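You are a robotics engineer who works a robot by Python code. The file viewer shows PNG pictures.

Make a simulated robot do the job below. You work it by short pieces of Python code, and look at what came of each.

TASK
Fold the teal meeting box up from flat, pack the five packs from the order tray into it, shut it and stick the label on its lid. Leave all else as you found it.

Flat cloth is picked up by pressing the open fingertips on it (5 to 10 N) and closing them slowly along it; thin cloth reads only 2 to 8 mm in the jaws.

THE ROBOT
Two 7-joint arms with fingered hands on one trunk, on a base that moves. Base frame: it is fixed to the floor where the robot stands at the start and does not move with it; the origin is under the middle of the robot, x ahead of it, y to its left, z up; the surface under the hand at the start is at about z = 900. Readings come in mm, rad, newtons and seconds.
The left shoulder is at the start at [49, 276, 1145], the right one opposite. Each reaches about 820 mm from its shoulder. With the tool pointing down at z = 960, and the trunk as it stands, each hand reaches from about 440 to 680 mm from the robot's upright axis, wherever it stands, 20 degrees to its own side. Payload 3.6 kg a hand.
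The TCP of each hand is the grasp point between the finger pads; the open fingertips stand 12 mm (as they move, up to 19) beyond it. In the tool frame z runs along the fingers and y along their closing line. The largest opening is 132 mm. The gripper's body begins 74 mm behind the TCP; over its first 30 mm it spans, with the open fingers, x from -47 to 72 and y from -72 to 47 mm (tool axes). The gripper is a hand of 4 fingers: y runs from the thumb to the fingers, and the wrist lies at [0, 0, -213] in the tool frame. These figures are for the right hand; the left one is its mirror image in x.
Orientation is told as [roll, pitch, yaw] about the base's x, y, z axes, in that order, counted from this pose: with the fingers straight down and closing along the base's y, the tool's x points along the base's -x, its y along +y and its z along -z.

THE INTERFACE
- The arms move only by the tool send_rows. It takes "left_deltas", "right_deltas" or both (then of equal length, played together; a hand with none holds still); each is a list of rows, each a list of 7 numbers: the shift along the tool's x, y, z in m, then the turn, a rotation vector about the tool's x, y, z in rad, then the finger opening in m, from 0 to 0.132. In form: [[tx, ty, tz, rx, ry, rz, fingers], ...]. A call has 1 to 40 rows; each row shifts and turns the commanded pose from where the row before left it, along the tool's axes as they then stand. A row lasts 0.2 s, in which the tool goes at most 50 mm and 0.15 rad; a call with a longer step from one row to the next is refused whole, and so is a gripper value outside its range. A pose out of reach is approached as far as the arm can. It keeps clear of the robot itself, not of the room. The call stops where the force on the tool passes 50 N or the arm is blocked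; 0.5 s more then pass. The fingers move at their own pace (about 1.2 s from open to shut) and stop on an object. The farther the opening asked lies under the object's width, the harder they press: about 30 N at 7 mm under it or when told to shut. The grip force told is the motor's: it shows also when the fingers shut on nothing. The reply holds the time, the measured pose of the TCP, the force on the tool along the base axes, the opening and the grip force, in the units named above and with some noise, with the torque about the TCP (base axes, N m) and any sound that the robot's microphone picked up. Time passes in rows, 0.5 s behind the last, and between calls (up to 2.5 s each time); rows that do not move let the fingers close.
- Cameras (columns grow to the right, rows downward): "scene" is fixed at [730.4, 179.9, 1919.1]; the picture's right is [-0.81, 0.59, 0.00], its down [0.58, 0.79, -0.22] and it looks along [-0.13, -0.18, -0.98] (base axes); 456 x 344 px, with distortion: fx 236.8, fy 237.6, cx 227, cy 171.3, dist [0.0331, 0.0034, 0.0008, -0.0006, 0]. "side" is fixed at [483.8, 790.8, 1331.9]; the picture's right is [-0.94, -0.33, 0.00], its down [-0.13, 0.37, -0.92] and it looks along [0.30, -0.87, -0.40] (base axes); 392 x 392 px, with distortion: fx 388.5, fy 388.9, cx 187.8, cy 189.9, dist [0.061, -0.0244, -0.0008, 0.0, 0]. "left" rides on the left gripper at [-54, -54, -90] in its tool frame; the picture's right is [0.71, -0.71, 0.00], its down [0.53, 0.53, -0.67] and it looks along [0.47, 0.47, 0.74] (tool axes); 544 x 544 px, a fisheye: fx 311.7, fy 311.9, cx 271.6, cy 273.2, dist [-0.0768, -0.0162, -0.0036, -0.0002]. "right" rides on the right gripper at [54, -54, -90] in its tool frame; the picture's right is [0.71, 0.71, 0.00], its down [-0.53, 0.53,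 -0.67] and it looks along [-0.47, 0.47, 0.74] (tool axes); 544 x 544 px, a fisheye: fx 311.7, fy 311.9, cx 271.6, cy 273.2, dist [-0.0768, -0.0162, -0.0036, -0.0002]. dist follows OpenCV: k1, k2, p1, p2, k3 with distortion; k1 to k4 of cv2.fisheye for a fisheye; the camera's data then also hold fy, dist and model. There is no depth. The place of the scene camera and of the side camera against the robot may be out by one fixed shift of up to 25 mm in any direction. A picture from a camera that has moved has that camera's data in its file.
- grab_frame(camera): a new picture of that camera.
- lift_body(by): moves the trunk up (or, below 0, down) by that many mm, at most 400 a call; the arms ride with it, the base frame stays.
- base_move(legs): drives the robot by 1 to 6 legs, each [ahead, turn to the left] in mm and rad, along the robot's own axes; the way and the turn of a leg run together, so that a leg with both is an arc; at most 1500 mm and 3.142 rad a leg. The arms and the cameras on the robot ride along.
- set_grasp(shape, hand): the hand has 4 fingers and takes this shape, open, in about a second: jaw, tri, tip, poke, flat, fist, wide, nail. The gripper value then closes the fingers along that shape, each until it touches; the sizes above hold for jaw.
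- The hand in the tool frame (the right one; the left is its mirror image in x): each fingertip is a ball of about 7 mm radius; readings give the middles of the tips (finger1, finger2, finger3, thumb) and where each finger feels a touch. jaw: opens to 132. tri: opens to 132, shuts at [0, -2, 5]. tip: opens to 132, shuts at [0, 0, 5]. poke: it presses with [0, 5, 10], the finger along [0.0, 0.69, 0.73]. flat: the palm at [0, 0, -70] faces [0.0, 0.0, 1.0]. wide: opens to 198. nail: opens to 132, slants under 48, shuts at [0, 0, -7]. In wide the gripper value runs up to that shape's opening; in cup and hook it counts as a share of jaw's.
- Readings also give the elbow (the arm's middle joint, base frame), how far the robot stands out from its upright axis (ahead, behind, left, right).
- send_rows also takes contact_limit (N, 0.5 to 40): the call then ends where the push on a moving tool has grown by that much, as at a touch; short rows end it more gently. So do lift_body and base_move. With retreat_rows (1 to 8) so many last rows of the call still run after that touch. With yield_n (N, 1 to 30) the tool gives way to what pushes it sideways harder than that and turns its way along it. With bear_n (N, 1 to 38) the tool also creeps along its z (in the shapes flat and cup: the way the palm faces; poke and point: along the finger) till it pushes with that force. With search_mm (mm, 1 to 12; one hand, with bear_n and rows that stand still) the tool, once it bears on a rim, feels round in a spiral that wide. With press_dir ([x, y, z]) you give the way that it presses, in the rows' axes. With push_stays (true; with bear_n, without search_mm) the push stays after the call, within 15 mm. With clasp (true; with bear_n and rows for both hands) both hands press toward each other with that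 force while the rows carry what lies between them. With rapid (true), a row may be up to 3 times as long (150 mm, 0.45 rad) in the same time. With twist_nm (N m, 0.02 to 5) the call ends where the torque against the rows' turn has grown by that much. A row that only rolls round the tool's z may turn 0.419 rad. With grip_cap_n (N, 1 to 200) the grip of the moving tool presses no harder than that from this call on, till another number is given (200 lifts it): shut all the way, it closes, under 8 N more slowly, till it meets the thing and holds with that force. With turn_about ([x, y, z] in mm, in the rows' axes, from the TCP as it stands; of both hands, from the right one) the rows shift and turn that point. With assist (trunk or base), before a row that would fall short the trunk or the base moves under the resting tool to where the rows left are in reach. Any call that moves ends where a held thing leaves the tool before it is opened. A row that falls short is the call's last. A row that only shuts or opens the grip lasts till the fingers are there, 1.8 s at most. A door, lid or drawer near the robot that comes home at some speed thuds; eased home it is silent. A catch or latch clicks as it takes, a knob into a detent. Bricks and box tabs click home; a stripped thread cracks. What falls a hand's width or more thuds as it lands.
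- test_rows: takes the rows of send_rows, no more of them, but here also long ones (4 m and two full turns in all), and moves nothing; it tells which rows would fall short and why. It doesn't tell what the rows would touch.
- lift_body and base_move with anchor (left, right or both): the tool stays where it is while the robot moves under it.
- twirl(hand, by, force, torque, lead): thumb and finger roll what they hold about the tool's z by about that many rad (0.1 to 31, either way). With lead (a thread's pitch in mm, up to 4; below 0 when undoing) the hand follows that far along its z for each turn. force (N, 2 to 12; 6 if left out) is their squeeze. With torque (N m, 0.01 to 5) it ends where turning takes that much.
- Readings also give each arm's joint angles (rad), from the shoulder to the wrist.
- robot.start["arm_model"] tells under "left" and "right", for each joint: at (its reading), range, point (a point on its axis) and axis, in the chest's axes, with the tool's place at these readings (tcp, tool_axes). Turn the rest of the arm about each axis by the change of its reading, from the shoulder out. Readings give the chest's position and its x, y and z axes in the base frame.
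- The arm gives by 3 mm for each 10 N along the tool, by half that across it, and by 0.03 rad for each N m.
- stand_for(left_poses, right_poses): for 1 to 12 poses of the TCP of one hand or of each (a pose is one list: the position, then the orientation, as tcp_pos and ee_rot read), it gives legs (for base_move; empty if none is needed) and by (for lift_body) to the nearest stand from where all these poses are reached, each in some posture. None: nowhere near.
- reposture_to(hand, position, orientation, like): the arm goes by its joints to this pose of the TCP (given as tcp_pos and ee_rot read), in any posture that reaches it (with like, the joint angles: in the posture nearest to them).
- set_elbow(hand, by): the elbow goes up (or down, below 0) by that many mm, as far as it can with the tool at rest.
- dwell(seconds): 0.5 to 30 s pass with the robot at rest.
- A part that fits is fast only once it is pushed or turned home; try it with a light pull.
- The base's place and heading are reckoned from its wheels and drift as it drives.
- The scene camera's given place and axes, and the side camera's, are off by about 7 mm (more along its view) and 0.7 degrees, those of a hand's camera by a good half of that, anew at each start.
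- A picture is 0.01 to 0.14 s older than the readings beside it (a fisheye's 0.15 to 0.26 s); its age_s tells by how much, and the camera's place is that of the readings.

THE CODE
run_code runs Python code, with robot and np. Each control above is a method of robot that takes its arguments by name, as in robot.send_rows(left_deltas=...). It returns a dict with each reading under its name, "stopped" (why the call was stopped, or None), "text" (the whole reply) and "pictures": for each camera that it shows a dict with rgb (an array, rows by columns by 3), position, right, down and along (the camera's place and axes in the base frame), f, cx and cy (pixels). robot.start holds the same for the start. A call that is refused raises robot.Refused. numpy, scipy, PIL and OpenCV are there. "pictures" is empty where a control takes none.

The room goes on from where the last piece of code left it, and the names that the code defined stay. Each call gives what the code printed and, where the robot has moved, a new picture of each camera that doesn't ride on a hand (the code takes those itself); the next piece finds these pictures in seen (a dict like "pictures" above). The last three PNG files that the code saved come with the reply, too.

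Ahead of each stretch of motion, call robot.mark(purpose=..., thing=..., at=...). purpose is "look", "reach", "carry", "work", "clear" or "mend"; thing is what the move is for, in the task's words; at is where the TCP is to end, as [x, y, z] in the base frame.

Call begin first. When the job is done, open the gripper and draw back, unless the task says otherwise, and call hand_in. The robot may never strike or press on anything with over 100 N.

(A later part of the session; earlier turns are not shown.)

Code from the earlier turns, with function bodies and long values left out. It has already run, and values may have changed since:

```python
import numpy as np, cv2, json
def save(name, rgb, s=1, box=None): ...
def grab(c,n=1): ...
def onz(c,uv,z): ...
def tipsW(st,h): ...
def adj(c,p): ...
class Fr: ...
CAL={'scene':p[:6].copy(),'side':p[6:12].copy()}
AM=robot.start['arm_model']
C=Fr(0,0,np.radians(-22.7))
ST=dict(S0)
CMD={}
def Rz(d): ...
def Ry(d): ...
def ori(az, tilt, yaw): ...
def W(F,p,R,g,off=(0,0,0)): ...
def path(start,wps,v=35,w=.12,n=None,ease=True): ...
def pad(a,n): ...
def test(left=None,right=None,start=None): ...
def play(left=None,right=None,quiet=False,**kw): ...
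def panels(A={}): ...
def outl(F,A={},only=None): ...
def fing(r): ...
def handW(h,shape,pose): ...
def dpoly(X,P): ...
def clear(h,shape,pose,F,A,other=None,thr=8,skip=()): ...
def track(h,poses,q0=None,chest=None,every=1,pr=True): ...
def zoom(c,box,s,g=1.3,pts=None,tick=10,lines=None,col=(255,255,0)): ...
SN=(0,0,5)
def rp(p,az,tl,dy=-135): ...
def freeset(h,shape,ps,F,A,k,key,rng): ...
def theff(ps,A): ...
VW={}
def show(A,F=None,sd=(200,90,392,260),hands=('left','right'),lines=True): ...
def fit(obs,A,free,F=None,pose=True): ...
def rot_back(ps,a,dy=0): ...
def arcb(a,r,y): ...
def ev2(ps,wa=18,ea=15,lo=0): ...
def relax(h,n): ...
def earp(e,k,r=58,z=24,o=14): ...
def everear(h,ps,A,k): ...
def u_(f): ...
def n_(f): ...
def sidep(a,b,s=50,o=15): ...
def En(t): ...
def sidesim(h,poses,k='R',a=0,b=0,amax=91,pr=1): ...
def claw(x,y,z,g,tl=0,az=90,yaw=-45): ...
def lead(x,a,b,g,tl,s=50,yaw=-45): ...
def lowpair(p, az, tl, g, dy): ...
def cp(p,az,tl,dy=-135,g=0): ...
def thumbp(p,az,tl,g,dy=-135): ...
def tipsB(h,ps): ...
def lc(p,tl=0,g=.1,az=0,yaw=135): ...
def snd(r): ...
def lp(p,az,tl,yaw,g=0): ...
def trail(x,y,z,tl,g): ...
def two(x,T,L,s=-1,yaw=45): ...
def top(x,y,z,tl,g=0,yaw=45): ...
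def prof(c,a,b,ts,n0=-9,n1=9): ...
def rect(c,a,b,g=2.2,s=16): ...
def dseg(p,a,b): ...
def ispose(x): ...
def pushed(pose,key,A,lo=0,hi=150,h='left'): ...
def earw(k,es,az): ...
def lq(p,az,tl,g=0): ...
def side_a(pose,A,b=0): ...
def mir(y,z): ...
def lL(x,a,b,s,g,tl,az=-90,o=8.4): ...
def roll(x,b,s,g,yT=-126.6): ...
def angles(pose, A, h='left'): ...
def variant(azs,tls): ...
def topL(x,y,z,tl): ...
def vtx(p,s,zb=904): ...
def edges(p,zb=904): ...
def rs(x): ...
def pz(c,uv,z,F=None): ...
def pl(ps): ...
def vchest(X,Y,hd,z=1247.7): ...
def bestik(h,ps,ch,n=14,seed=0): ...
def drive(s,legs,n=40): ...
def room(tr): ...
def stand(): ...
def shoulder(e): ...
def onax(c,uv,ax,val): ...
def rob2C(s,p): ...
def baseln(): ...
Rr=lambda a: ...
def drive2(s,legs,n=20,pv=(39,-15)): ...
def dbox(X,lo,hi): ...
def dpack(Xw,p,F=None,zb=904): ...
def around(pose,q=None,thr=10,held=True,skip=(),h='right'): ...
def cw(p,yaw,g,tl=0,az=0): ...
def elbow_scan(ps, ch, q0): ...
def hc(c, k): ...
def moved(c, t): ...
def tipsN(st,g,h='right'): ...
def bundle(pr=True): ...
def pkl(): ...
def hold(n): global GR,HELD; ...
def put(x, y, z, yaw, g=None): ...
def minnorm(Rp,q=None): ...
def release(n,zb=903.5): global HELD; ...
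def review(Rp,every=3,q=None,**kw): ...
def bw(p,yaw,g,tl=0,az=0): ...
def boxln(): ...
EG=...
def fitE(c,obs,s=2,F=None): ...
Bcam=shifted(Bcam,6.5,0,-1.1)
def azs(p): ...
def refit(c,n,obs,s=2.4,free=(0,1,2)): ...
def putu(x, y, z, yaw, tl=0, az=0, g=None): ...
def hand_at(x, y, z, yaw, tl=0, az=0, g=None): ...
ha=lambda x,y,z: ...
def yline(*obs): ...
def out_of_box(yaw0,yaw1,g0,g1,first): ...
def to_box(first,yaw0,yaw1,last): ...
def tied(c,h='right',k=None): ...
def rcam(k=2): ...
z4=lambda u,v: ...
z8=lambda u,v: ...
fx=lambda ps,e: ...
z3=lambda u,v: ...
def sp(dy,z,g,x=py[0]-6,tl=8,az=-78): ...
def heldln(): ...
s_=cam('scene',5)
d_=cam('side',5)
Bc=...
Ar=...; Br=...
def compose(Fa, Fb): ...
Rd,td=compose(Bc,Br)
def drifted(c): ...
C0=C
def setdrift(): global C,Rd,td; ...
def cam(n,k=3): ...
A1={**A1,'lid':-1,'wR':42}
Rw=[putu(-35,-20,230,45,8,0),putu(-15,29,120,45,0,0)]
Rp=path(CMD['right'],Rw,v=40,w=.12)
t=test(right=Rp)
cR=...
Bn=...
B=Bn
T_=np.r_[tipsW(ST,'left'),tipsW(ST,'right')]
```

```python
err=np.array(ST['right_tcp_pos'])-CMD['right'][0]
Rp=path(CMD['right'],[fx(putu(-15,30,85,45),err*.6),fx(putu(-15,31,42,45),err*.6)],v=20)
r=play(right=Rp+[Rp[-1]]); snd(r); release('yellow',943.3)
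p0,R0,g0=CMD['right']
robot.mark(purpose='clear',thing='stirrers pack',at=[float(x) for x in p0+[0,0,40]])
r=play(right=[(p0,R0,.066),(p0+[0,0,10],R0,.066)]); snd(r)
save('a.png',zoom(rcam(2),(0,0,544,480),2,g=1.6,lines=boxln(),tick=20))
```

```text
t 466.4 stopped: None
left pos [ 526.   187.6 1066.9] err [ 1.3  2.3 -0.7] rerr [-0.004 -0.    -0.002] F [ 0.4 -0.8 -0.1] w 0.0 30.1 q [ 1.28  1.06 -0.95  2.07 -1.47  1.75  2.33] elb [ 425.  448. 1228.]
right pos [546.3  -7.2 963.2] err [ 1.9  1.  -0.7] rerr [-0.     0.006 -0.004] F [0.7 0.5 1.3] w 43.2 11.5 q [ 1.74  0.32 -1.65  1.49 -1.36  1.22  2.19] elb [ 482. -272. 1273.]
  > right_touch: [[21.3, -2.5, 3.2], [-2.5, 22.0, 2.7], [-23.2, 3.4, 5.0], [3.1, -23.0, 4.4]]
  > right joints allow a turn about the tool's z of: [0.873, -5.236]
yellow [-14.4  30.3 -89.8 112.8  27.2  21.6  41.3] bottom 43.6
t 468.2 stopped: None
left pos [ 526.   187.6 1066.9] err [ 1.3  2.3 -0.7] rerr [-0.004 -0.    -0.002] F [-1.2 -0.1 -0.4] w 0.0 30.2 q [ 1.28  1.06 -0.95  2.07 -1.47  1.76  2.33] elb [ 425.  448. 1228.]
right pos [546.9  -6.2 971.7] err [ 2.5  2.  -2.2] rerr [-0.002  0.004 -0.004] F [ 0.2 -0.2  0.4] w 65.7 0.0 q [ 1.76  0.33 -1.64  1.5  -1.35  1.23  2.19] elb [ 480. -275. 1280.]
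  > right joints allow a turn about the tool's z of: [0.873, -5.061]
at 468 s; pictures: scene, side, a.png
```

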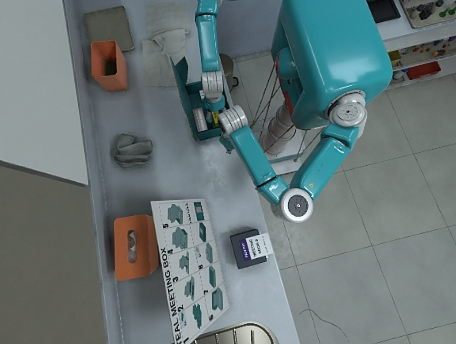

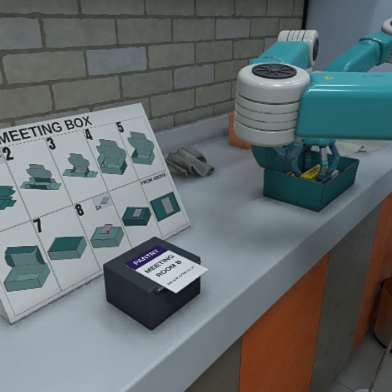

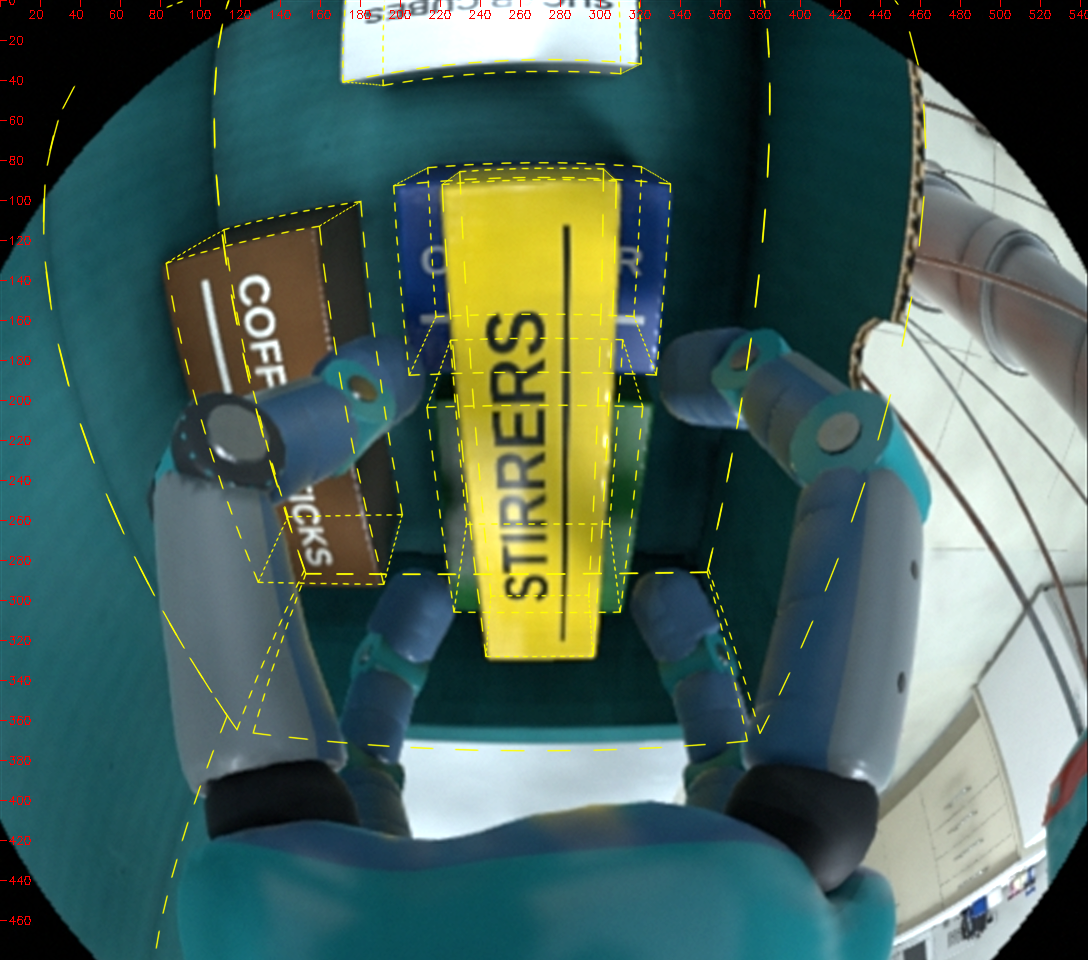

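```python
def lidF(phi,back=None):
    bk=np.radians(A1['back'] if back is None else back); H=np.array([76+74*np.cos(bk),0,74*np.sin(bk)]); f=np.radians(phi)
    return H,np.array([np.cos(f),0,np.sin(f)]),np.array([-np.sin(f),0,np.cos(f)])
def LA(phi,**kw): return {**A1,'lid':phi-A1['back'],**kw}
def tuckpose(phi,t,s,lead,g,y=-20):
    H,u,n=lidF(phi); a=np.radians(phi+t); p_=H+151*u+s*np.array([np.cos(a),0,np.sin(a)])+[0,y,0]
    return W(B,p_,ori(0,phi+t+lead-90,45),g,SN)
def vpose(phi,uB,yB,nB,pitch,inw=22,g=.068):
    # left hand: its front fingertip at lid coordinates (uB,yB,nB)
    H,u,n=lidF(phi); R_=Ry(-pitch)@ori(-90,inw,90); r_=g*500+7; tips=np.array([[r_,0,5],[0,r_,5],[-r_,0,5],[0,-r_,5]]); w=tips@ori(0,0,90).T; iB=w[:,0].argmin()
    return W(B,H+uB*u+nB*n+[0,yB,0],R_,g,tips[iB])
def arc(w,s=42): w=np.radians(w); return 108+s*np.cos(w)+8.4*np.sin(w),s*np.sin(w)-8.4*np.cos(w)
phi0=A1['back']+A1['lid']; print(phi0)
Lw=[W(B,(20,235,185),ori(-90,12,125),.02,SN),W(B,(125,222,182),ori(-90,20,98),.05,SN),vpose(phi0,98,156,-30,0)]
Lp=path(CMD['left'],Lw,v=35,w=.12)
Rw=[bw((-12,20,150),45,.066,3),bw((15,-10,285),45,.055,12),tuckpose(phi0,0,95,20,.046)]
Rp=path(CMD['right'],Rw,v=38,w=.12)
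n=max(len(Lp),len(Rp)); Lp=pad(Lp,n); Rp=pad(Rp,n)
for i in range(n): print(i,clear('right','jaw',Rp[i],B,A1,other=('left','jaw',Lp[i]),thr=12),clear('left','jaw',Lp[i],B,A1,thr=12))
track('right',Rp,every=4); qL,_=track('left',Lp,every=4); test(left=Lp,right=Rp)
for w in(-10,0,20,45,70,90,97):
    ps=vpose(phi0,98,*arc(w,42 if w<80 else 36),0); print(w,pushed(ps,'wL',A1,lo=-30),clear('left','jaw',ps,B,{**A1,'wL':w},thr=6))
```

```text
85
0 {} {}
1 {} {}
2 {} {}
3 {} {}
4 {} {}
5 {} {}
6 {} {}
7 {} {}
8 {} {}
9 {} {}
10 {} {'wL': (7, 'f1')}
11 {} {'wL': (6, 'f1')}
0 [546. -11. 992.] [ 1.79  0.36 -1.63  1.53 -1.33  1.24  2.19] marg 0.76 j2 err 0 0.00 sw 474 elb [ 477. -279. 1292.]
4 [ 562.  -36. 1135.] [ 2.04  0.55 -1.55  1.59 -1.2   1.36  2.14] marg 0.65 j6 err 0 0.00 sw 462 elb [ 446. -311. 1383.]
8 [ 653.  -59. 1224.] [ 2.11  0.53 -1.56  1.2  -1.2   1.47  1.82] marg 0.53 j6 err 0 0.00 sw 529 elb [ 435. -298. 1403.]
11 [ 666.  -59. 1226.] [ 2.11  0.5  -1.57  1.13 -1.19  1.48  1.77] marg 0.53 j6 err 0 0.00 sw 539 elb [ 437. -290. 1400.]
0 [ 529.  187. 1072.] [ 1.34  1.1  -1.02  2.06 -1.43  1.68  2.26] marg 0.33 j6 err 0 0.00 sw 359 elb [ 420.  456. 1246.]
4 [ 586.  196. 1092.] [ 1.42  1.19 -1.13  1.85 -1.29  1.46  1.59] marg 0.55 j6 err 0 0.00 sw 409 elb [ 405.  468. 1272.]
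8 [ 683.  185. 1089.] [ 1.47  1.   -1.21  1.37 -1.21  1.41  0.86] marg 0.59 j6 err 0 0.00 sw 502 elb [ 444.  421. 1264.]
11 [ 720.  120. 1075.] [ 1.53  0.78 -1.28  1.12 -1.19  1.36  0.68] marg 0.64 j6 err 0 0.00 sw 540 elb [ 476.  358. 1259.]
TEST 12 every row is in reach
left fingertips at the last pose, as now bent (base frame): [[712.0, -175.0, 1068.0], [705.0, -178.0, 1069.0], [708.0, -184.0, 1071.0], [715.0, -181.0, 1071.0]]
right fingertips at the last pose, as now bent (base frame): [[557.0, -337.0, 1213.0], [577.0, -286.0, 1213.0], [627.0, -305.0, 1227.0], [606.0, -358.0, 1227.0]]
-10 (np.float64(9.0), 'f1', [90.0, 162.0, 206.0]) {'wL': (-7, 'f1')}
0 (np.float64(14.0), 'f1', [83.0, 164.0, 207.0]) {'wL': (-8, 'f1')}
20 (np.float64(28.0), 'f1', [72.0, 163.0, 203.0]) {'wL': (-6, 'f1')}
45 (np.float64(45.0), 'f1', [55.0, 156.0, 204.0]) {'lid': (4, 'f2'), 'tuck': (3, 'f2'), 'wL': (0, 'f1')}
70 (np.float64(150.0), 'f2', [94.0, 98.0, 205.0]) {'lid': (-8, 'f2'), 'tuck': (-9, 'f2'), 'wL': (0, 'tip1')}
90 (np.float64(89.0), 'tip1', [54.0, 116.0, 175.0]) {'lid': (-8, 'f2'), 'tuck': (-9, 'f2'), 'wL': (0, 'tip1')}
97 (np.float64(96.0), 'tip1', [53.0, 112.0, 175.0]) {'lid': (-8, 'f2'), 'tuck': (-8, 'f2'), 'wL': (0, 'tip1')}
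at 468 s; pictures: scene, side
```

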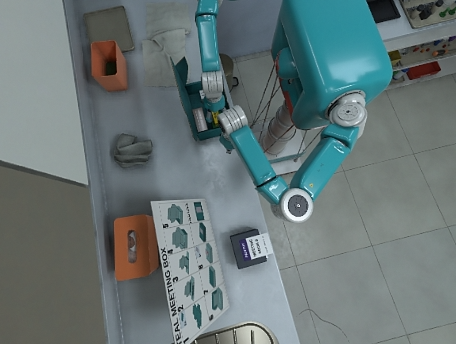

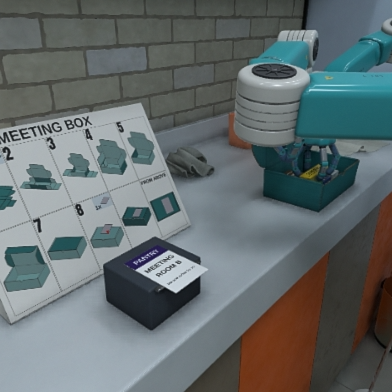

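```python
import inspect
show(A1,hands=('left','right'))
```

```text
at 468 s; pictures: a.png, b.png, c.png
```

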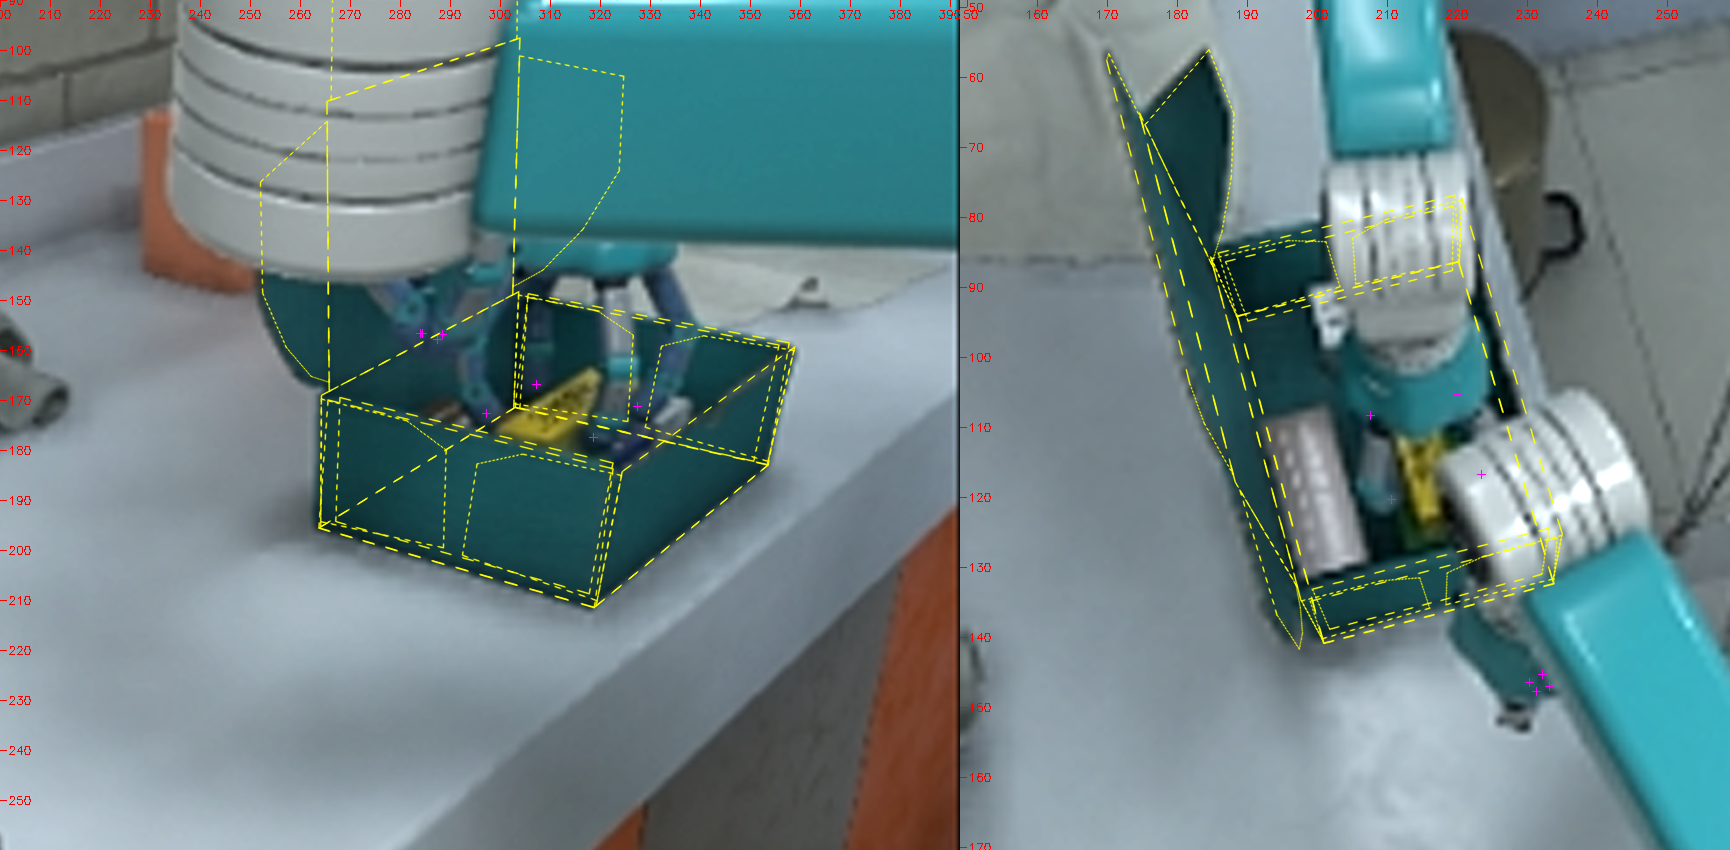

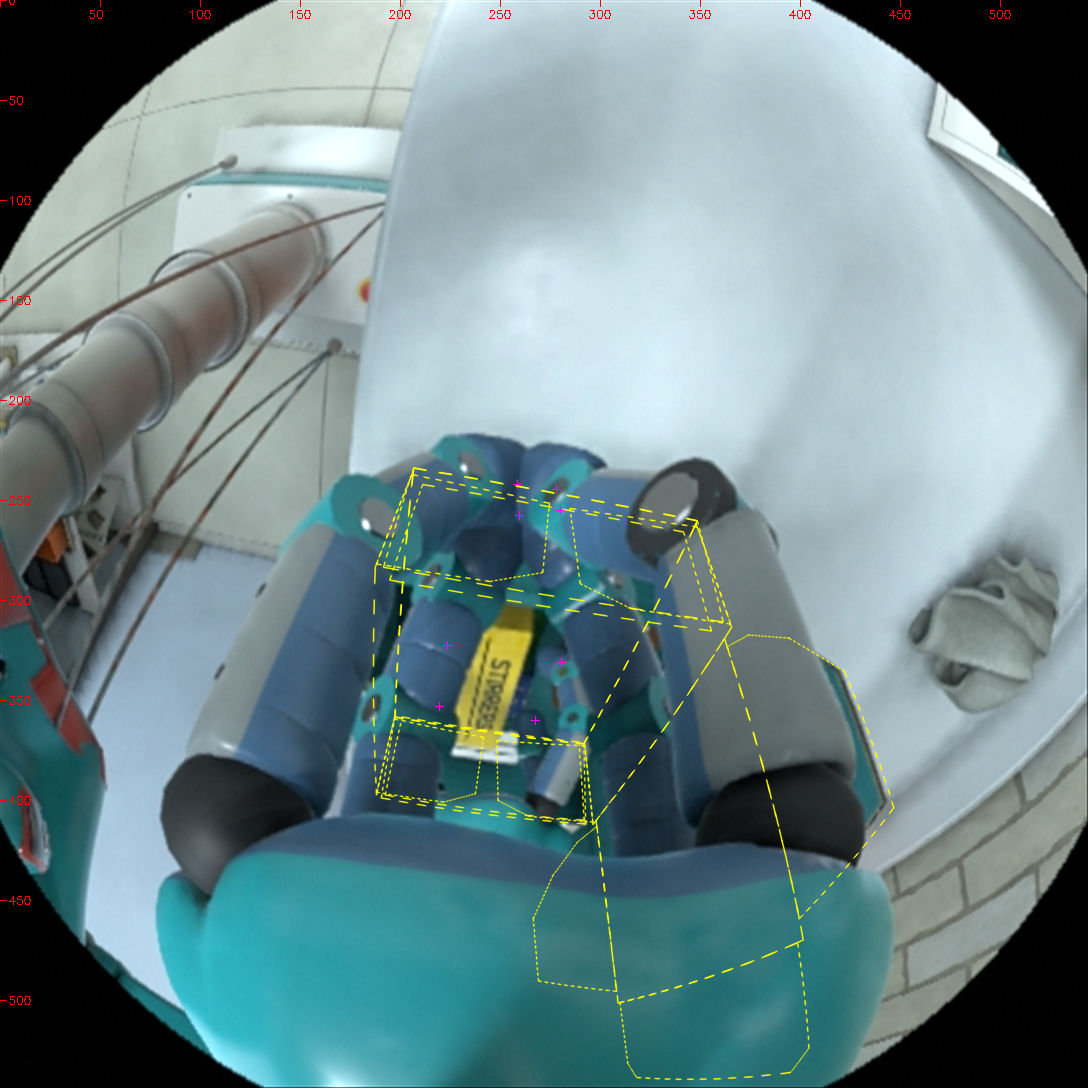

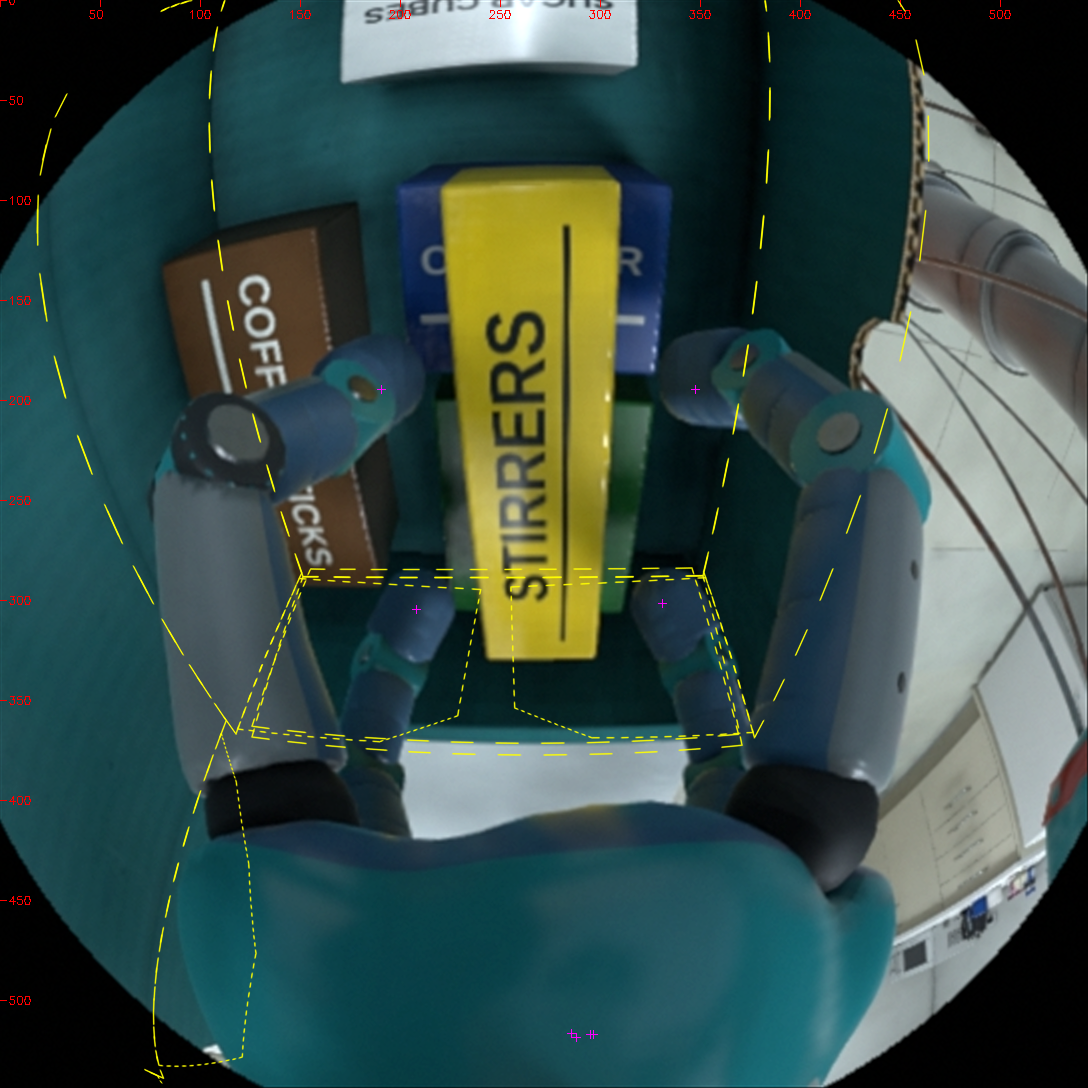

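```python
for g,s,inw in((.080,32,22),(.088,36,22),(.088,36,28)):
    print('g',g,'s',s,'inw',inw)
    for w in(0,20,45,70,90,98):
        ps=vpose(85,98,*arc(w,s),0,inw,g)
        A=LA(85,tuck=100,wL=w)
        print('  ',w,pushed(ps,'wL',A,-20,140),clear('left','jaw',ps,B,A,other=('right','jaw',tuckpose(85,100,48,-10,.0)),skip=('wL',)))
P,l=handW('left','jaw',vpose(85,98,*arc(98,36),0,22,.088)); 
for p,n in zip(P,l):
    if str(n) in('f1','f2'): print(n,B.l(p[:3]).round(),p[3].round(1))
```

```text
g 0.08 s 32 inw 22
   0 (np.float64(16.0), 'f1', [86.0, 155.0, 208.0]) {}
   20 (np.float64(28.0), 'f1', [78.0, 154.0, 203.0]) {}
   45 (np.float64(44.0), 'tip1', [73.0, 137.0, 173.0]) {}
   70 (np.float64(69.0), 'tip1', [63.0, 127.0, 174.0]) {'lid': (7, 'f2'), 'tuck': (7, 'f2')}
   90 (np.float64(89.0), 'tip1', [58.0, 116.0, 174.0]) {'lid': (2, 'f2'), 'tuck': (2, 'f2')}
   98 (np.float64(97.0), 'tip1', [57.0, 112.0, 174.0]) {'lid': (1, 'f2'), 'tuck': (1, 'f2')}
g 0.088 s 36 inw 22
   0 (np.float64(11.0), 'f1', [91.0, 157.0, 203.0]) {}
   20 (np.float64(25.0), 'f1', [78.0, 158.0, 204.0]) {}
   45 (np.float64(44.0), 'tip1', [70.0, 139.0, 173.0]) {}
   70 (np.float64(69.0), 'tip1', [59.0, 128.0, 174.0]) {'lid': (7, 'f2'), 'tuck': (7, 'f2')}
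   90 (np.float64(89.0), 'tip1', [54.0, 116.0, 175.0]) {'lid': (2, 'f2'), 'tuck': (2, 'f2')}
   98 (np.float64(97.0), 'tip1', [53.0, 111.0, 175.0]) {'lid': (1, 'f2'), 'tuck': (1, 'f2')}
g 0.088 s 36 inw 28
   0 (np.float64(10.0), 'f1', [91.0, 160.0, 202.0]) {}
   20 (np.float64(23.0), 'f1', [78.0, 161.0, 203.0]) {}
   45 (np.float64(44.0), 'tip1', [70.0, 139.0, 173.0]) {}
   70 (np.float64(69.0), 'tip1', [59.0, 128.0, 174.0]) {'lid': (7, 'f2'), 'tuck': (7, 'f2')}
   90 (np.float64(89.0), 'tip1', [54.0, 116.0, 175.0]) {'lid': (2, 'f2'), 'tuck': (2, 'f2')}
   98 (np.float64(97.0), 'tip1', [53.0, 111.0, 175.0]) {'lid': (1, 'f2'), 'tuck': (1, 'f2')}
f1 [ 69. 142. 252.] 8.0
f1 [ 65. 140. 245.] 8.0
f1 [ 60. 137. 239.] 8.0
f1 [ 56. 135. 232.] 8.0
f1 [ 52. 132. 226.] 8.0
f1 [ 48. 129. 219.] 8.0
f1 [ 43. 127. 213.] 8.0
f1 [ 46. 124. 207.] 7.5
f1 [ 48. 122. 201.] 7.5
f1 [ 51. 120. 195.] 7.5
f1 [ 53. 117. 189.] 7.5
f1 [ 53. 114. 182.] 7.0
f2 [104. 110. 265.] 8.0
f2 [104. 103. 260.] 8.0
f2 [104.  97. 255.] 8.0
f2 [104.  90. 250.] 8.0
f2 [104.  84. 245.] 8.0
f2 [104.  77. 240.] 8.0
f2 [104.  71. 236.] 8.0
f2 [104.  70. 229.] 7.5
f2 [104.  70. 222.] 7.5
f2 [104.  70. 215.] 7.5
f2 [104.  70. 209.] 7.5
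f2 [104.  67. 201.] 7.0
at 468 s; pictures: none, as the robot has not moved
```

```python
GV=.088; SV=36
Rw=[bw((-12,20,150),45,.066,3),bw((15,-10,285),45,.055,12),tuckpose(85,0,95,20,.046)]
Lw=[W(B,(20,240,185),ori(-90,12,125),.03,SN),W(B,(130,226,182),ori(-90,20,98),.07,SN),vpose(85,98,150,-36,0,22,GV)]
pr=path(CMD['right'],Rw,v=30); pl=path(CMD['left'],Lw,v=30)
n=max(len(pr),len(pl)); pr=path(CMD['right'],Rw,n=n); pl=path(CMD['left'],Lw,n=n)
print(n)
for i in range(n):
    print(i,B.l(pr[i][0]).round(),B.l(pl[i][0]).round(),clear('right','jaw',pr[i],B,A1,other=('left','jaw',pl[i]),thr=14),clear('left','jaw',pl[i],B,A1,thr=14))
r=test(left=pl,right=pr)
```

```text
13
0 [-18.  32.  86.] [-29. 230. 170.] {} {}
1 [-16.  28. 108.] [-20. 232. 177.] {} {}
2 [-14.  24. 136.] [ -8. 235. 184.] {} {}
3 [-11.  18. 164.] [  7. 238. 189.] {} {}
4 [ -8.  13. 192.] [ 24. 242. 190.] {} {}
5 [ -4.   8. 220.] [ 46. 244. 190.] {} {}
6 [  0.   3. 247.] [ 71. 244. 189.] {} {}
7 [  7.  -4. 274.] [ 98. 241. 188.] {} {}
8 [ 20. -13. 297.] [124. 232. 187.] {} {}
9 [ 45. -17. 311.] [146. 209. 184.] {} {}
10 [ 72. -19. 319.] [162. 182. 179.] {} {}
11 [ 91. -20. 323.] [172. 162. 175.] {} {}
12 [101. -20. 324.] [177. 152. 173.] {} {}
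TEST 13 every row is in reach
left fingertips at the last pose, as now bent (base frame): [[724.0, -187.0, 1068.0], [718.0, -189.0, 1069.0], [721.0, -196.0, 1071.0], [728.0, -192.0, 1071.0]]
right fingertips at the last pose, as now bent (base frame): [[556.0, -337.0, 1212.0], [577.0, -286.0, 1212.0], [627.0, -305.0, 1227.0], [606.0, -358.0, 1227.0]]
at 468 s; pictures: scene, side
```

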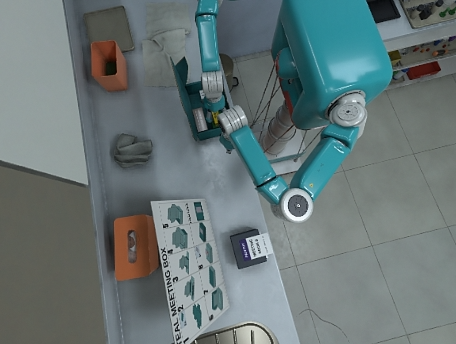

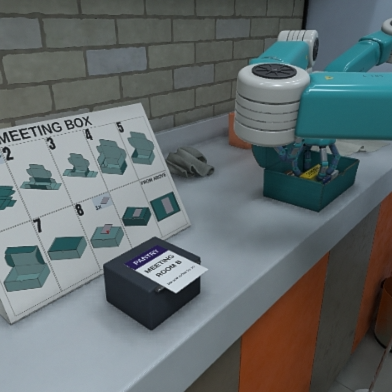

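```python
n=15; pr=path(CMD['right'],Rw,n=n); pl=path(CMD['left'],Lw,n=n)
robot.mark(purpose='reach',thing='tuck flap and left wing of the box lid',at=[float(x) for x in Rw[-1][0]])
r=play(left=pl+[pl[-1]],right=pr+[pr[-1]])
print(r['stopped'],snd(r))
for h in('left','right'): print(h,B.l(np.array(ST[h+'_tcp_pos'])).round(1),B.l(CMD[h][0]).round(1))
T_=np.r_[tipsW(ST,'left'),tipsW(ST,'right')]; ln=outl(B,A1)
c=cam('side',4); save('a.png',zoom(c,(190,20,392,230),4,lines=ln,pts=T_))
c=cam('left',2); save('b.png',zoom(c,(0,0,544,544),2,lines=ln,pts=T_,tick=50)); cl=c
c=rcam(2); save('c.png',zoom(c,(0,0,544,544),2,lines=ln,pts=T_,tick=50)); cr=c
```

```text
t 471.8 stopped: None
left pos [ 738.9  115.5 1074.8] err [ 2.4  0.7 -0.1] rerr [0.001 0.004 0.004] F [-0.6 -0.8  0.3] w 87.2 0.0 q [ 1.4   0.63 -0.89  0.97 -1.51  1.58  0.66] elb [ 485.  328. 1216.]
right pos [ 669.6  -56.9 1225.5] err [ 3.8  2.1 -0.2] rerr [-0.002  0.006 -0.   ] F [ 0.4 -0.2  1. ] w 45.2 0.2 q [ 2.07  0.48 -1.49  1.1  -1.25  1.53  1.77] elb [ 443. -290. 1388.]
  > left joints allow a turn about the tool's z of: [3.665, -2.269]
  > right joints allow a turn about the tool's z of: [1.222, -4.712]
None None
left [179.  152.5 172.8] [176.6 151.9 172.9]
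right [105.2 -18.  323.5] [101.3 -20.  323.7]
at 472 s; pictures: scene, side, a.png, b.png, c.png
```

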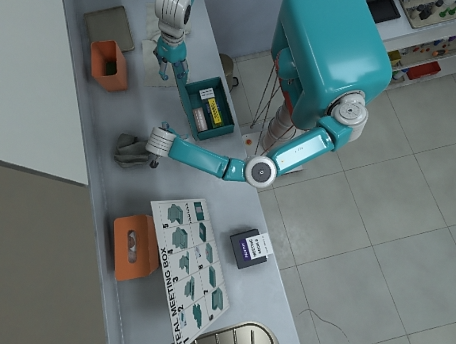

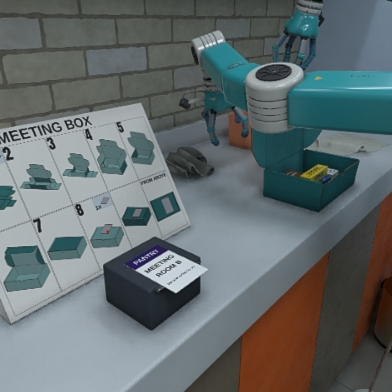

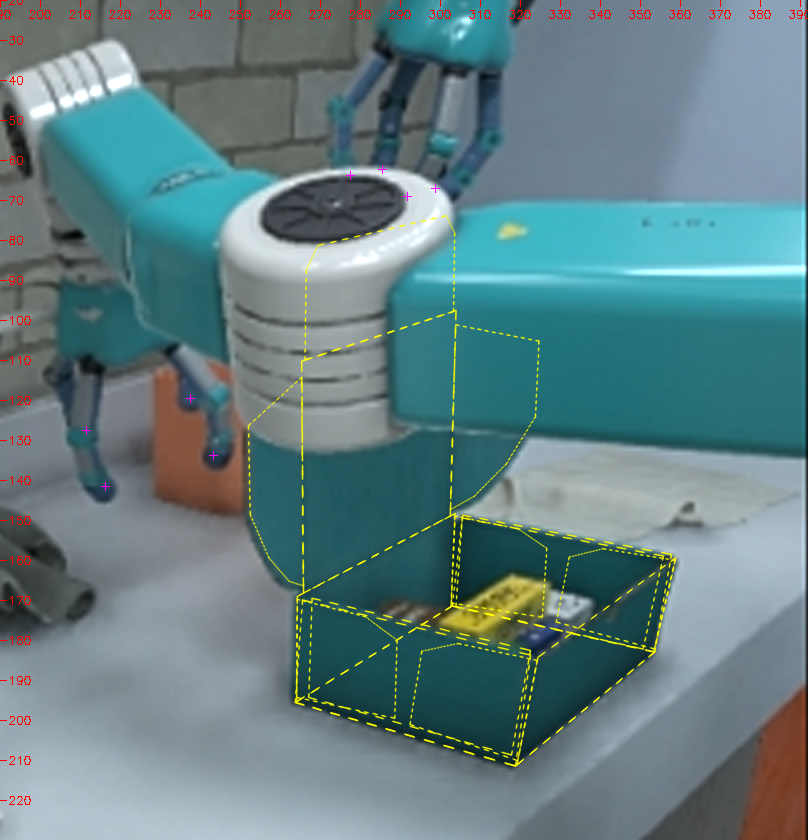

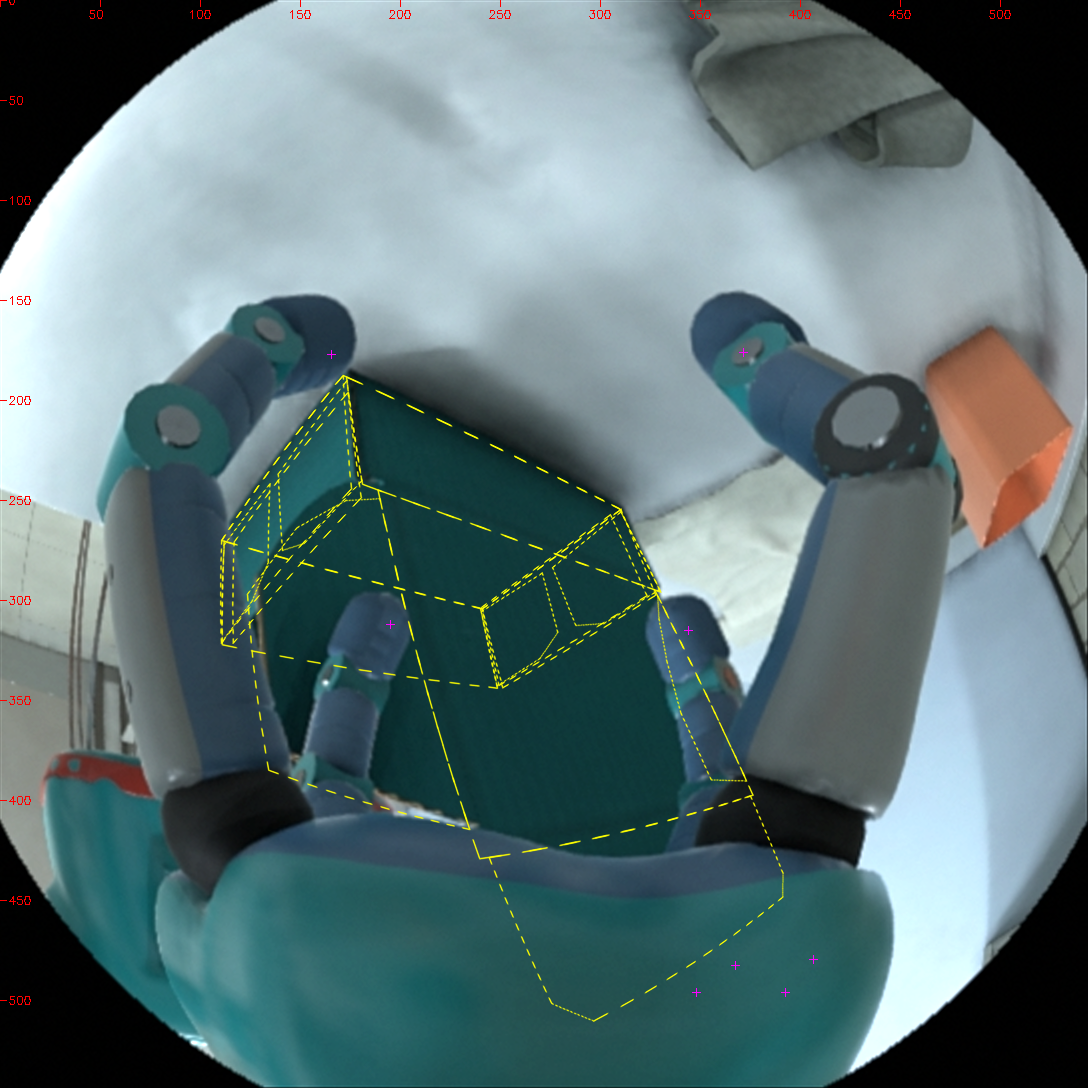

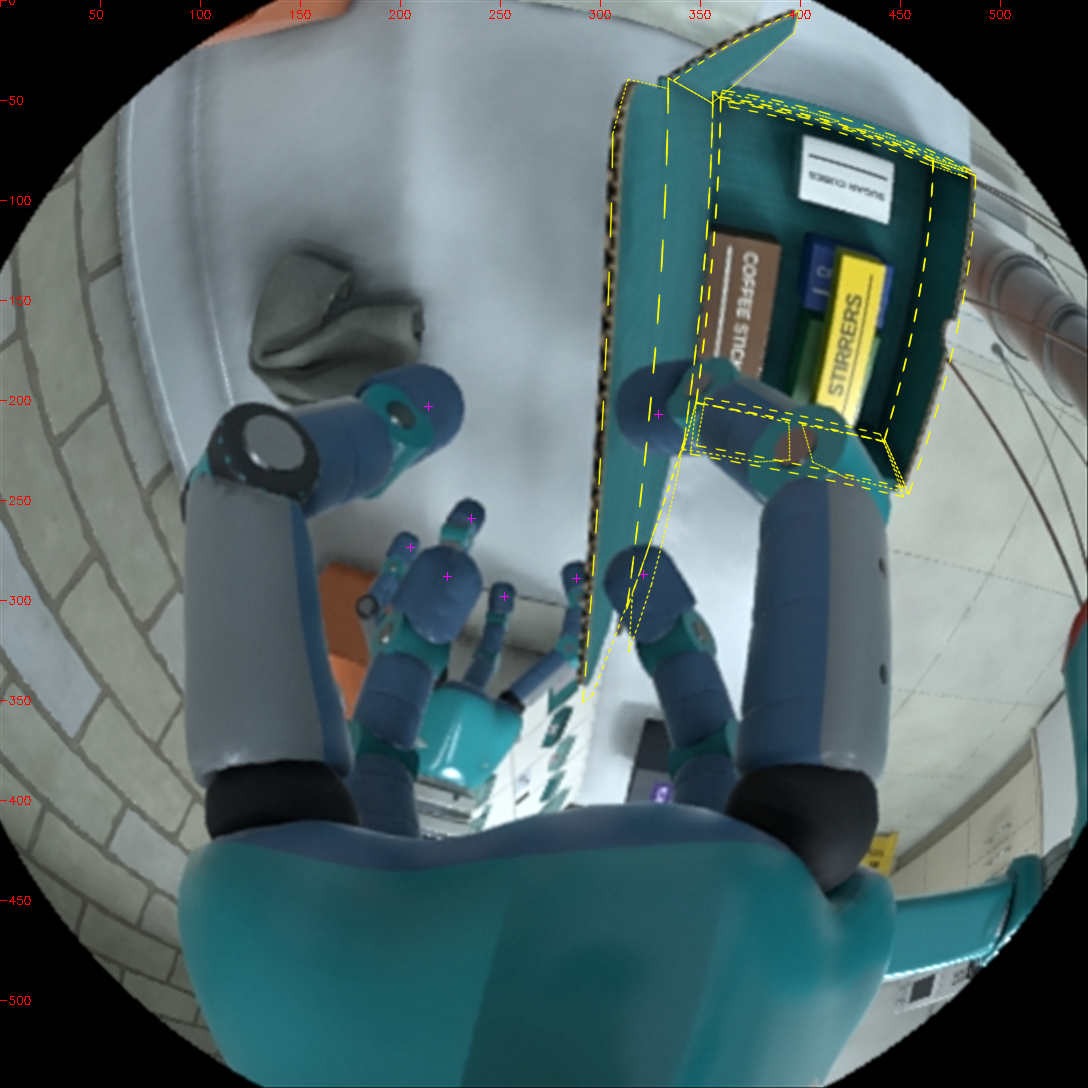

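```python
eR=np.array(ST['right_tcp_pos'])-CMD['right'][0]; eL=np.array(ST['left_tcp_pos'])-CMD['left'][0]; print(eR,eL)
for lead in(0,10,15,20,25,-10,-15):
    ps=tuckpose(85,0,48,lead,.010); P,l=handW('right','jaw',ps); X=B.l(P[:,:3]); d=dpoly(X,panels(A1)['tuck'])-P[:,3]-1.2
    print(lead,[(k,round(float(d[l==k].min()),1)) for k in sorted(set(l)) if d[l==k].min()<4])
ld=lambda t:np.interp(t,[0,25,60,102],[18,15,3,-8])
fold=[tuckpose(85,t,48,ld(t),0.) for t in np.arange(6,103,6)]
r=test(right=path(CMD['right'],[tuckpose(85,0,48,18,.04)]+fold+[tuckpose(85,102,110,-8,.06)]))
for t in(0,30,60,90,102):
    ps=tuckpose(85,t,48,ld(t),.01); print(t,clear('right','jaw',ps,B,LA(85,tuck=t),other=('left','jaw',vpose(85,98,*arc(97,SV),0,22,GV)),skip=('tuck',),thr=15))
```

```text
[ 4.351  0.454 -0.213] [ 2.505 -0.339 -0.145]
0 [(np.str_('f0'), -0.2), (np.str_('f1'), -0.2), (np.str_('f2'), -0.2), (np.str_('f3'), -0.2), (np.str_('tip0'), 0.3), (np.str_('tip1'), 0.3), (np.str_('tip2'), 0.3), (np.str_('tip3'), 0.3)]
10 [(np.str_('f0'), 1.5), (np.str_('f1'), 1.5), (np.str_('f2'), -3.1), (np.str_('f3'), -3.1), (np.str_('tip0'), 0.2), (np.str_('tip1'), 0.2), (np.str_('tip2'), 0.2), (np.str_('tip3'), 0.2)]
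15 [(np.str_('f0'), 2.1), (np.str_('f1'), 2.1), (np.str_('f2'), -4.6), (np.str_('f3'), -4.6), (np.str_('tip0'), -0.0), (np.str_('tip1'), -0.0), (np.str_('tip2'), -0.0), (np.str_('tip3'), -0.0)]
20 [(np.str_('f0'), 2.5), (np.str_('f1'), 2.5), (np.str_('f2'), -6.2), (np.str_('f3'), -6.2), (np.str_('tip0'), -0.2), (np.str_('tip1'), -0.2), (np.str_('tip2'), -0.2), (np.str_('tip3'), -0.2)]
25 [(np.str_('f0'), 2.9), (np.str_('f1'), 2.9), (np.str_('f2'), -7.8), (np.str_('f3'), -7.8), (np.str_('tip0'), -0.5), (np.str_('tip1'), -0.5), (np.str_('tip2'), -0.5), (np.str_('tip3'), -0.5)]
-10 [(np.str_('f0'), -3.1), (np.str_('f1'), -3.1), (np.str_('f2'), 1.5), (np.str_('f3'), 1.5), (np.str_('tip0'), 0.2), (np.str_('tip1'), 0.2), (np.str_('tip2'), 0.2), (np.str_('tip3'), 0.2)]
-15 [(np.str_('f0'), -4.6), (np.str_('f1'), -4.6), (np.str_('f2'), 2.1), (np.str_('f3'), 2.1), (np.str_('tip0'), -0.0), (np.str_('tip1'), -0.0), (np.str_('tip2'), -0.0), (np.str_('tip3'), -0.0)]
TEST 17 right hand would fall short: row 14, 16, 17 (row 14: joint 5, 7 at its end (1 is at the shoulder); short by 6.0 mm and 0.07 rad; another posture of the arm reaches the last pose; with assist the robot looks for a place from which the rows are in reach)
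right fingertips at the last pose, as now bent (base frame): [[474.0, -297.0, 1091.0], [490.0, -258.0, 1090.0], [491.0, -258.0, 1133.0], [475.0, -297.0, 1133.0]]
0 {}
30 {}
60 {}
90 {}
102 {}
at 472 s; pictures: scene, side
```

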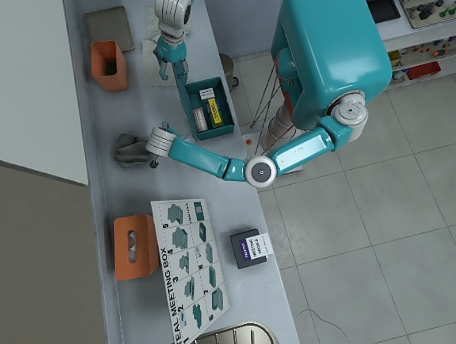

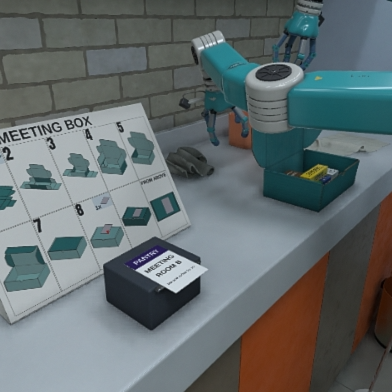

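```python
print(np.round(AM['right']['range'],2).tolist()); print(np.round(AM['left']['range'],2).tolist())
def tuckpose2(phi,t,s,lead,g,sw=0,y=-20,yaw=45):
    H,u,n=lidF(phi); a=np.radians(phi+t); p_=H+151*u+s*np.array([np.cos(a),0,np.sin(a)])+[0,y,0]
    return W(B,p_,Ry(-(phi+t+lead-90))@ori(90,sw,yaw),g,SN)
for sw in(0,20,35,-20,-35):
    ps=[tuckpose2(85,t,48,ld(t),0.,sw) for t in np.arange(0,103,6)]+[tuckpose2(85,102,110,-8,.06,sw)]
    o=minnorm(path(CMD['right'],ps[:1])+ps)
    print('sw',sw)
    for q,e,pts in o[-19:][::3]: print('   ',q.round(2),round(e),C.l(pts[3]).round())
```

```text
[[-1.15, 2.97], [-0.4, 2.57], [-2.57, 2.57], [0.03, 2.51], [-2.86, 2.86], [-2.01, 2.01], [-3.0, 3.0]]
[[-1.15, 2.97], [-0.4, 2.57], [-2.57, 2.57], [0.03, 2.51], [-2.86, 2.86], [-2.01, 2.01], [-3.0, 3.0]]
sw 0
    [ 2.01  0.51 -1.51  1.21 -1.28  1.46  1.84] 0 [ 452. -300. 1371.]
    [ 2.07  0.62 -1.58  1.6  -1.52  1.28  2.16] 0 [ 437. -330. 1396.]
    [ 2.13  0.65 -1.66  1.86 -1.81  1.22  2.48] 0 [ 428. -335. 1410.]
    [ 2.15  0.62 -1.73  2.03 -2.09  1.29  2.77] 0 [ 428. -325. 1412.]
    [ 2.08  0.54 -1.78  2.14 -2.39  1.5   2.98] 0 [ 443. -306. 1389.]
    [ 1.86  0.46 -1.76  2.17 -2.76  1.81  2.98] 0 [ 472. -302. 1318.]
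    [ 1.79  0.29 -1.85  2.29 -2.84  1.99  2.98] 44 [ 478. -259. 1276.]
sw 20
    [ 1.86  0.7  -1.38  1.39 -1.22  1.22  1.78] 0 [ 454. -371. 1345.]
    [ 1.91  0.82 -1.46  1.74 -1.53  1.01  2.05] 0 [ 437. -402. 1363.]
    [ 1.93  0.87 -1.53  1.99 -1.94  0.94  2.37] 0 [ 429. -415. 1369.]
    [ 1.89  0.87 -1.57  2.17 -2.34  1.04  2.63] 0 [ 434. -417. 1356.]
    [ 1.8   0.81 -1.62  2.28 -2.73  1.24  2.78] 0 [ 448. -410. 1328.]
    [ 1.84  0.7  -1.86  2.33 -2.84  1.45  2.98] 52 [ 460. -379. 1324.]
    [ 1.91  0.49 -2.07  2.49 -2.84  1.85  2.98] 78 [ 469. -313. 1327.]
sw 35
    [ 1.71  0.8  -1.28  1.47 -1.15  1.06  1.67] 0 [ 452. -414. 1311.]
    [ 1.74  0.93 -1.35  1.79 -1.46  0.81  1.87] 0 [ 433. -444. 1324.]
    [ 1.74  0.99 -1.42  2.01 -1.92  0.7   2.18] 0 [ 423. -461. 1326.]
    [ 1.63  0.99 -1.39  2.17 -2.39  0.78  2.42] 0 [ 425. -471. 1299.]
    [ 1.47  0.96 -1.37  2.28 -2.82  0.9   2.52] 0 [ 430. -476. 1255.]
    [ 0.95  0.78 -0.99  2.32 -2.84  1.    2.06] 46 [ 407. -474. 1109.]
    [ 0.22  0.19 -0.57  2.45 -2.84  0.95  1.02] 43 [ 246. -357.  915.]
sw -20
    [ 2.09  0.25 -1.64  0.94 -1.32  1.71  1.79] 0 [ 442. -218. 1367.]
    [ 2.17  0.38 -1.69  1.36 -1.47  1.54  2.16] 0 [ 432. -249. 1400.]
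    [ 2.23  0.4  -1.76  1.62 -1.65  1.47  2.48] 0 [ 421. -251. 1417.]
    [ 2.27  0.36 -1.82  1.78 -1.82  1.49  2.77] 0 [ 415. -238. 1422.]
    [ 2.22  0.29 -1.85  1.88 -2.03  1.64  2.98] 0 [ 422. -219. 1404.]
    [ 1.9   0.25 -1.72  1.91 -2.46  1.99  2.98] 11 [ 467. -235. 1310.]
    [ 1.82  0.09 -1.77  2.06 -2.57  1.99  2.98] 87 [ 465. -199. 1266.]
sw -35
    [ 2.1   0.01 -1.76  0.62 -1.39  1.88  1.66] 0 [ 427. -151. 1336.]
    [ 2.19  0.17 -1.78  1.12 -1.46  1.74  2.11] 0 [ 425. -189. 1380.]
    [ 2.24  0.21 -1.82  1.37 -1.56  1.67  2.43] 0 [ 417. -194. 1398.]
    [ 2.28  0.18 -1.88  1.53 -1.66  1.66  2.71] 0 [ 409. -184. 1403.]
    [ 2.29  0.1  -1.94  1.62 -1.77  1.7   2.98] 0 [ 404. -163. 1395.]
    [ 2.02  0.09 -1.81  1.65 -2.15  1.99  2.98] 14 [ 445. -179. 1325.]
    [ 1.95 -0.03 -1.82  1.81 -2.2   1.99  2.98] 77 [ 442. -153. 1289.]
at 472 s; pictures: none, as the robot has not moved
```

```python
def foldseq(phE,tE,lagE,sw,s=52):
    T=np.linspace(0,tE,17)[1:]
    return [tuckpose2(np.interp(t,[0,tE*.5,tE],[85,85,phE]),t,s,np.interp(t,[0,25,60,tE],[18,15,0,-lagE]),0.,sw) for t in T]
import io,contextlib
def qtest(**kw):
    with contextlib.redirect_stdout(io.StringIO()): r=test(**kw)
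    return r['text'].split('\n')[0][:170]
for phE,tE,lag,sw in((85,96,15,0),(80,98,15,0),(76,100,14,0),(72,102,12,0),(85,96,15,12),(80,100,14,12),(76,102,12,12),(80,100,14,25),(85,100,12,25)):
    f=foldseq(phE,tE,lag,sw)
    print(phE,tE,lag,sw,'tilt',phE+tE-lag-90,qtest(right=path(CMD['right'],[tuckpose2(85,0,52,18,.04,sw)])+f))
```

```text
85 96 15 0 tilt 76 every row is in reach
80 98 15 0 tilt 73 every row is in reach
76 100 14 0 tilt 72 every row is in reach
72 102 12 0 tilt 72 every row is in reach
85 96 15 12 tilt 76 every row is in reach
80 100 14 12 tilt 76 every row is in reach
76 102 12 12 tilt 76 every row is in reach
80 100 14 25 tilt 76 every row is in reach
85 100 12 25 tilt 83 every row is in reach
at 472 s; pictures: scene, side
```

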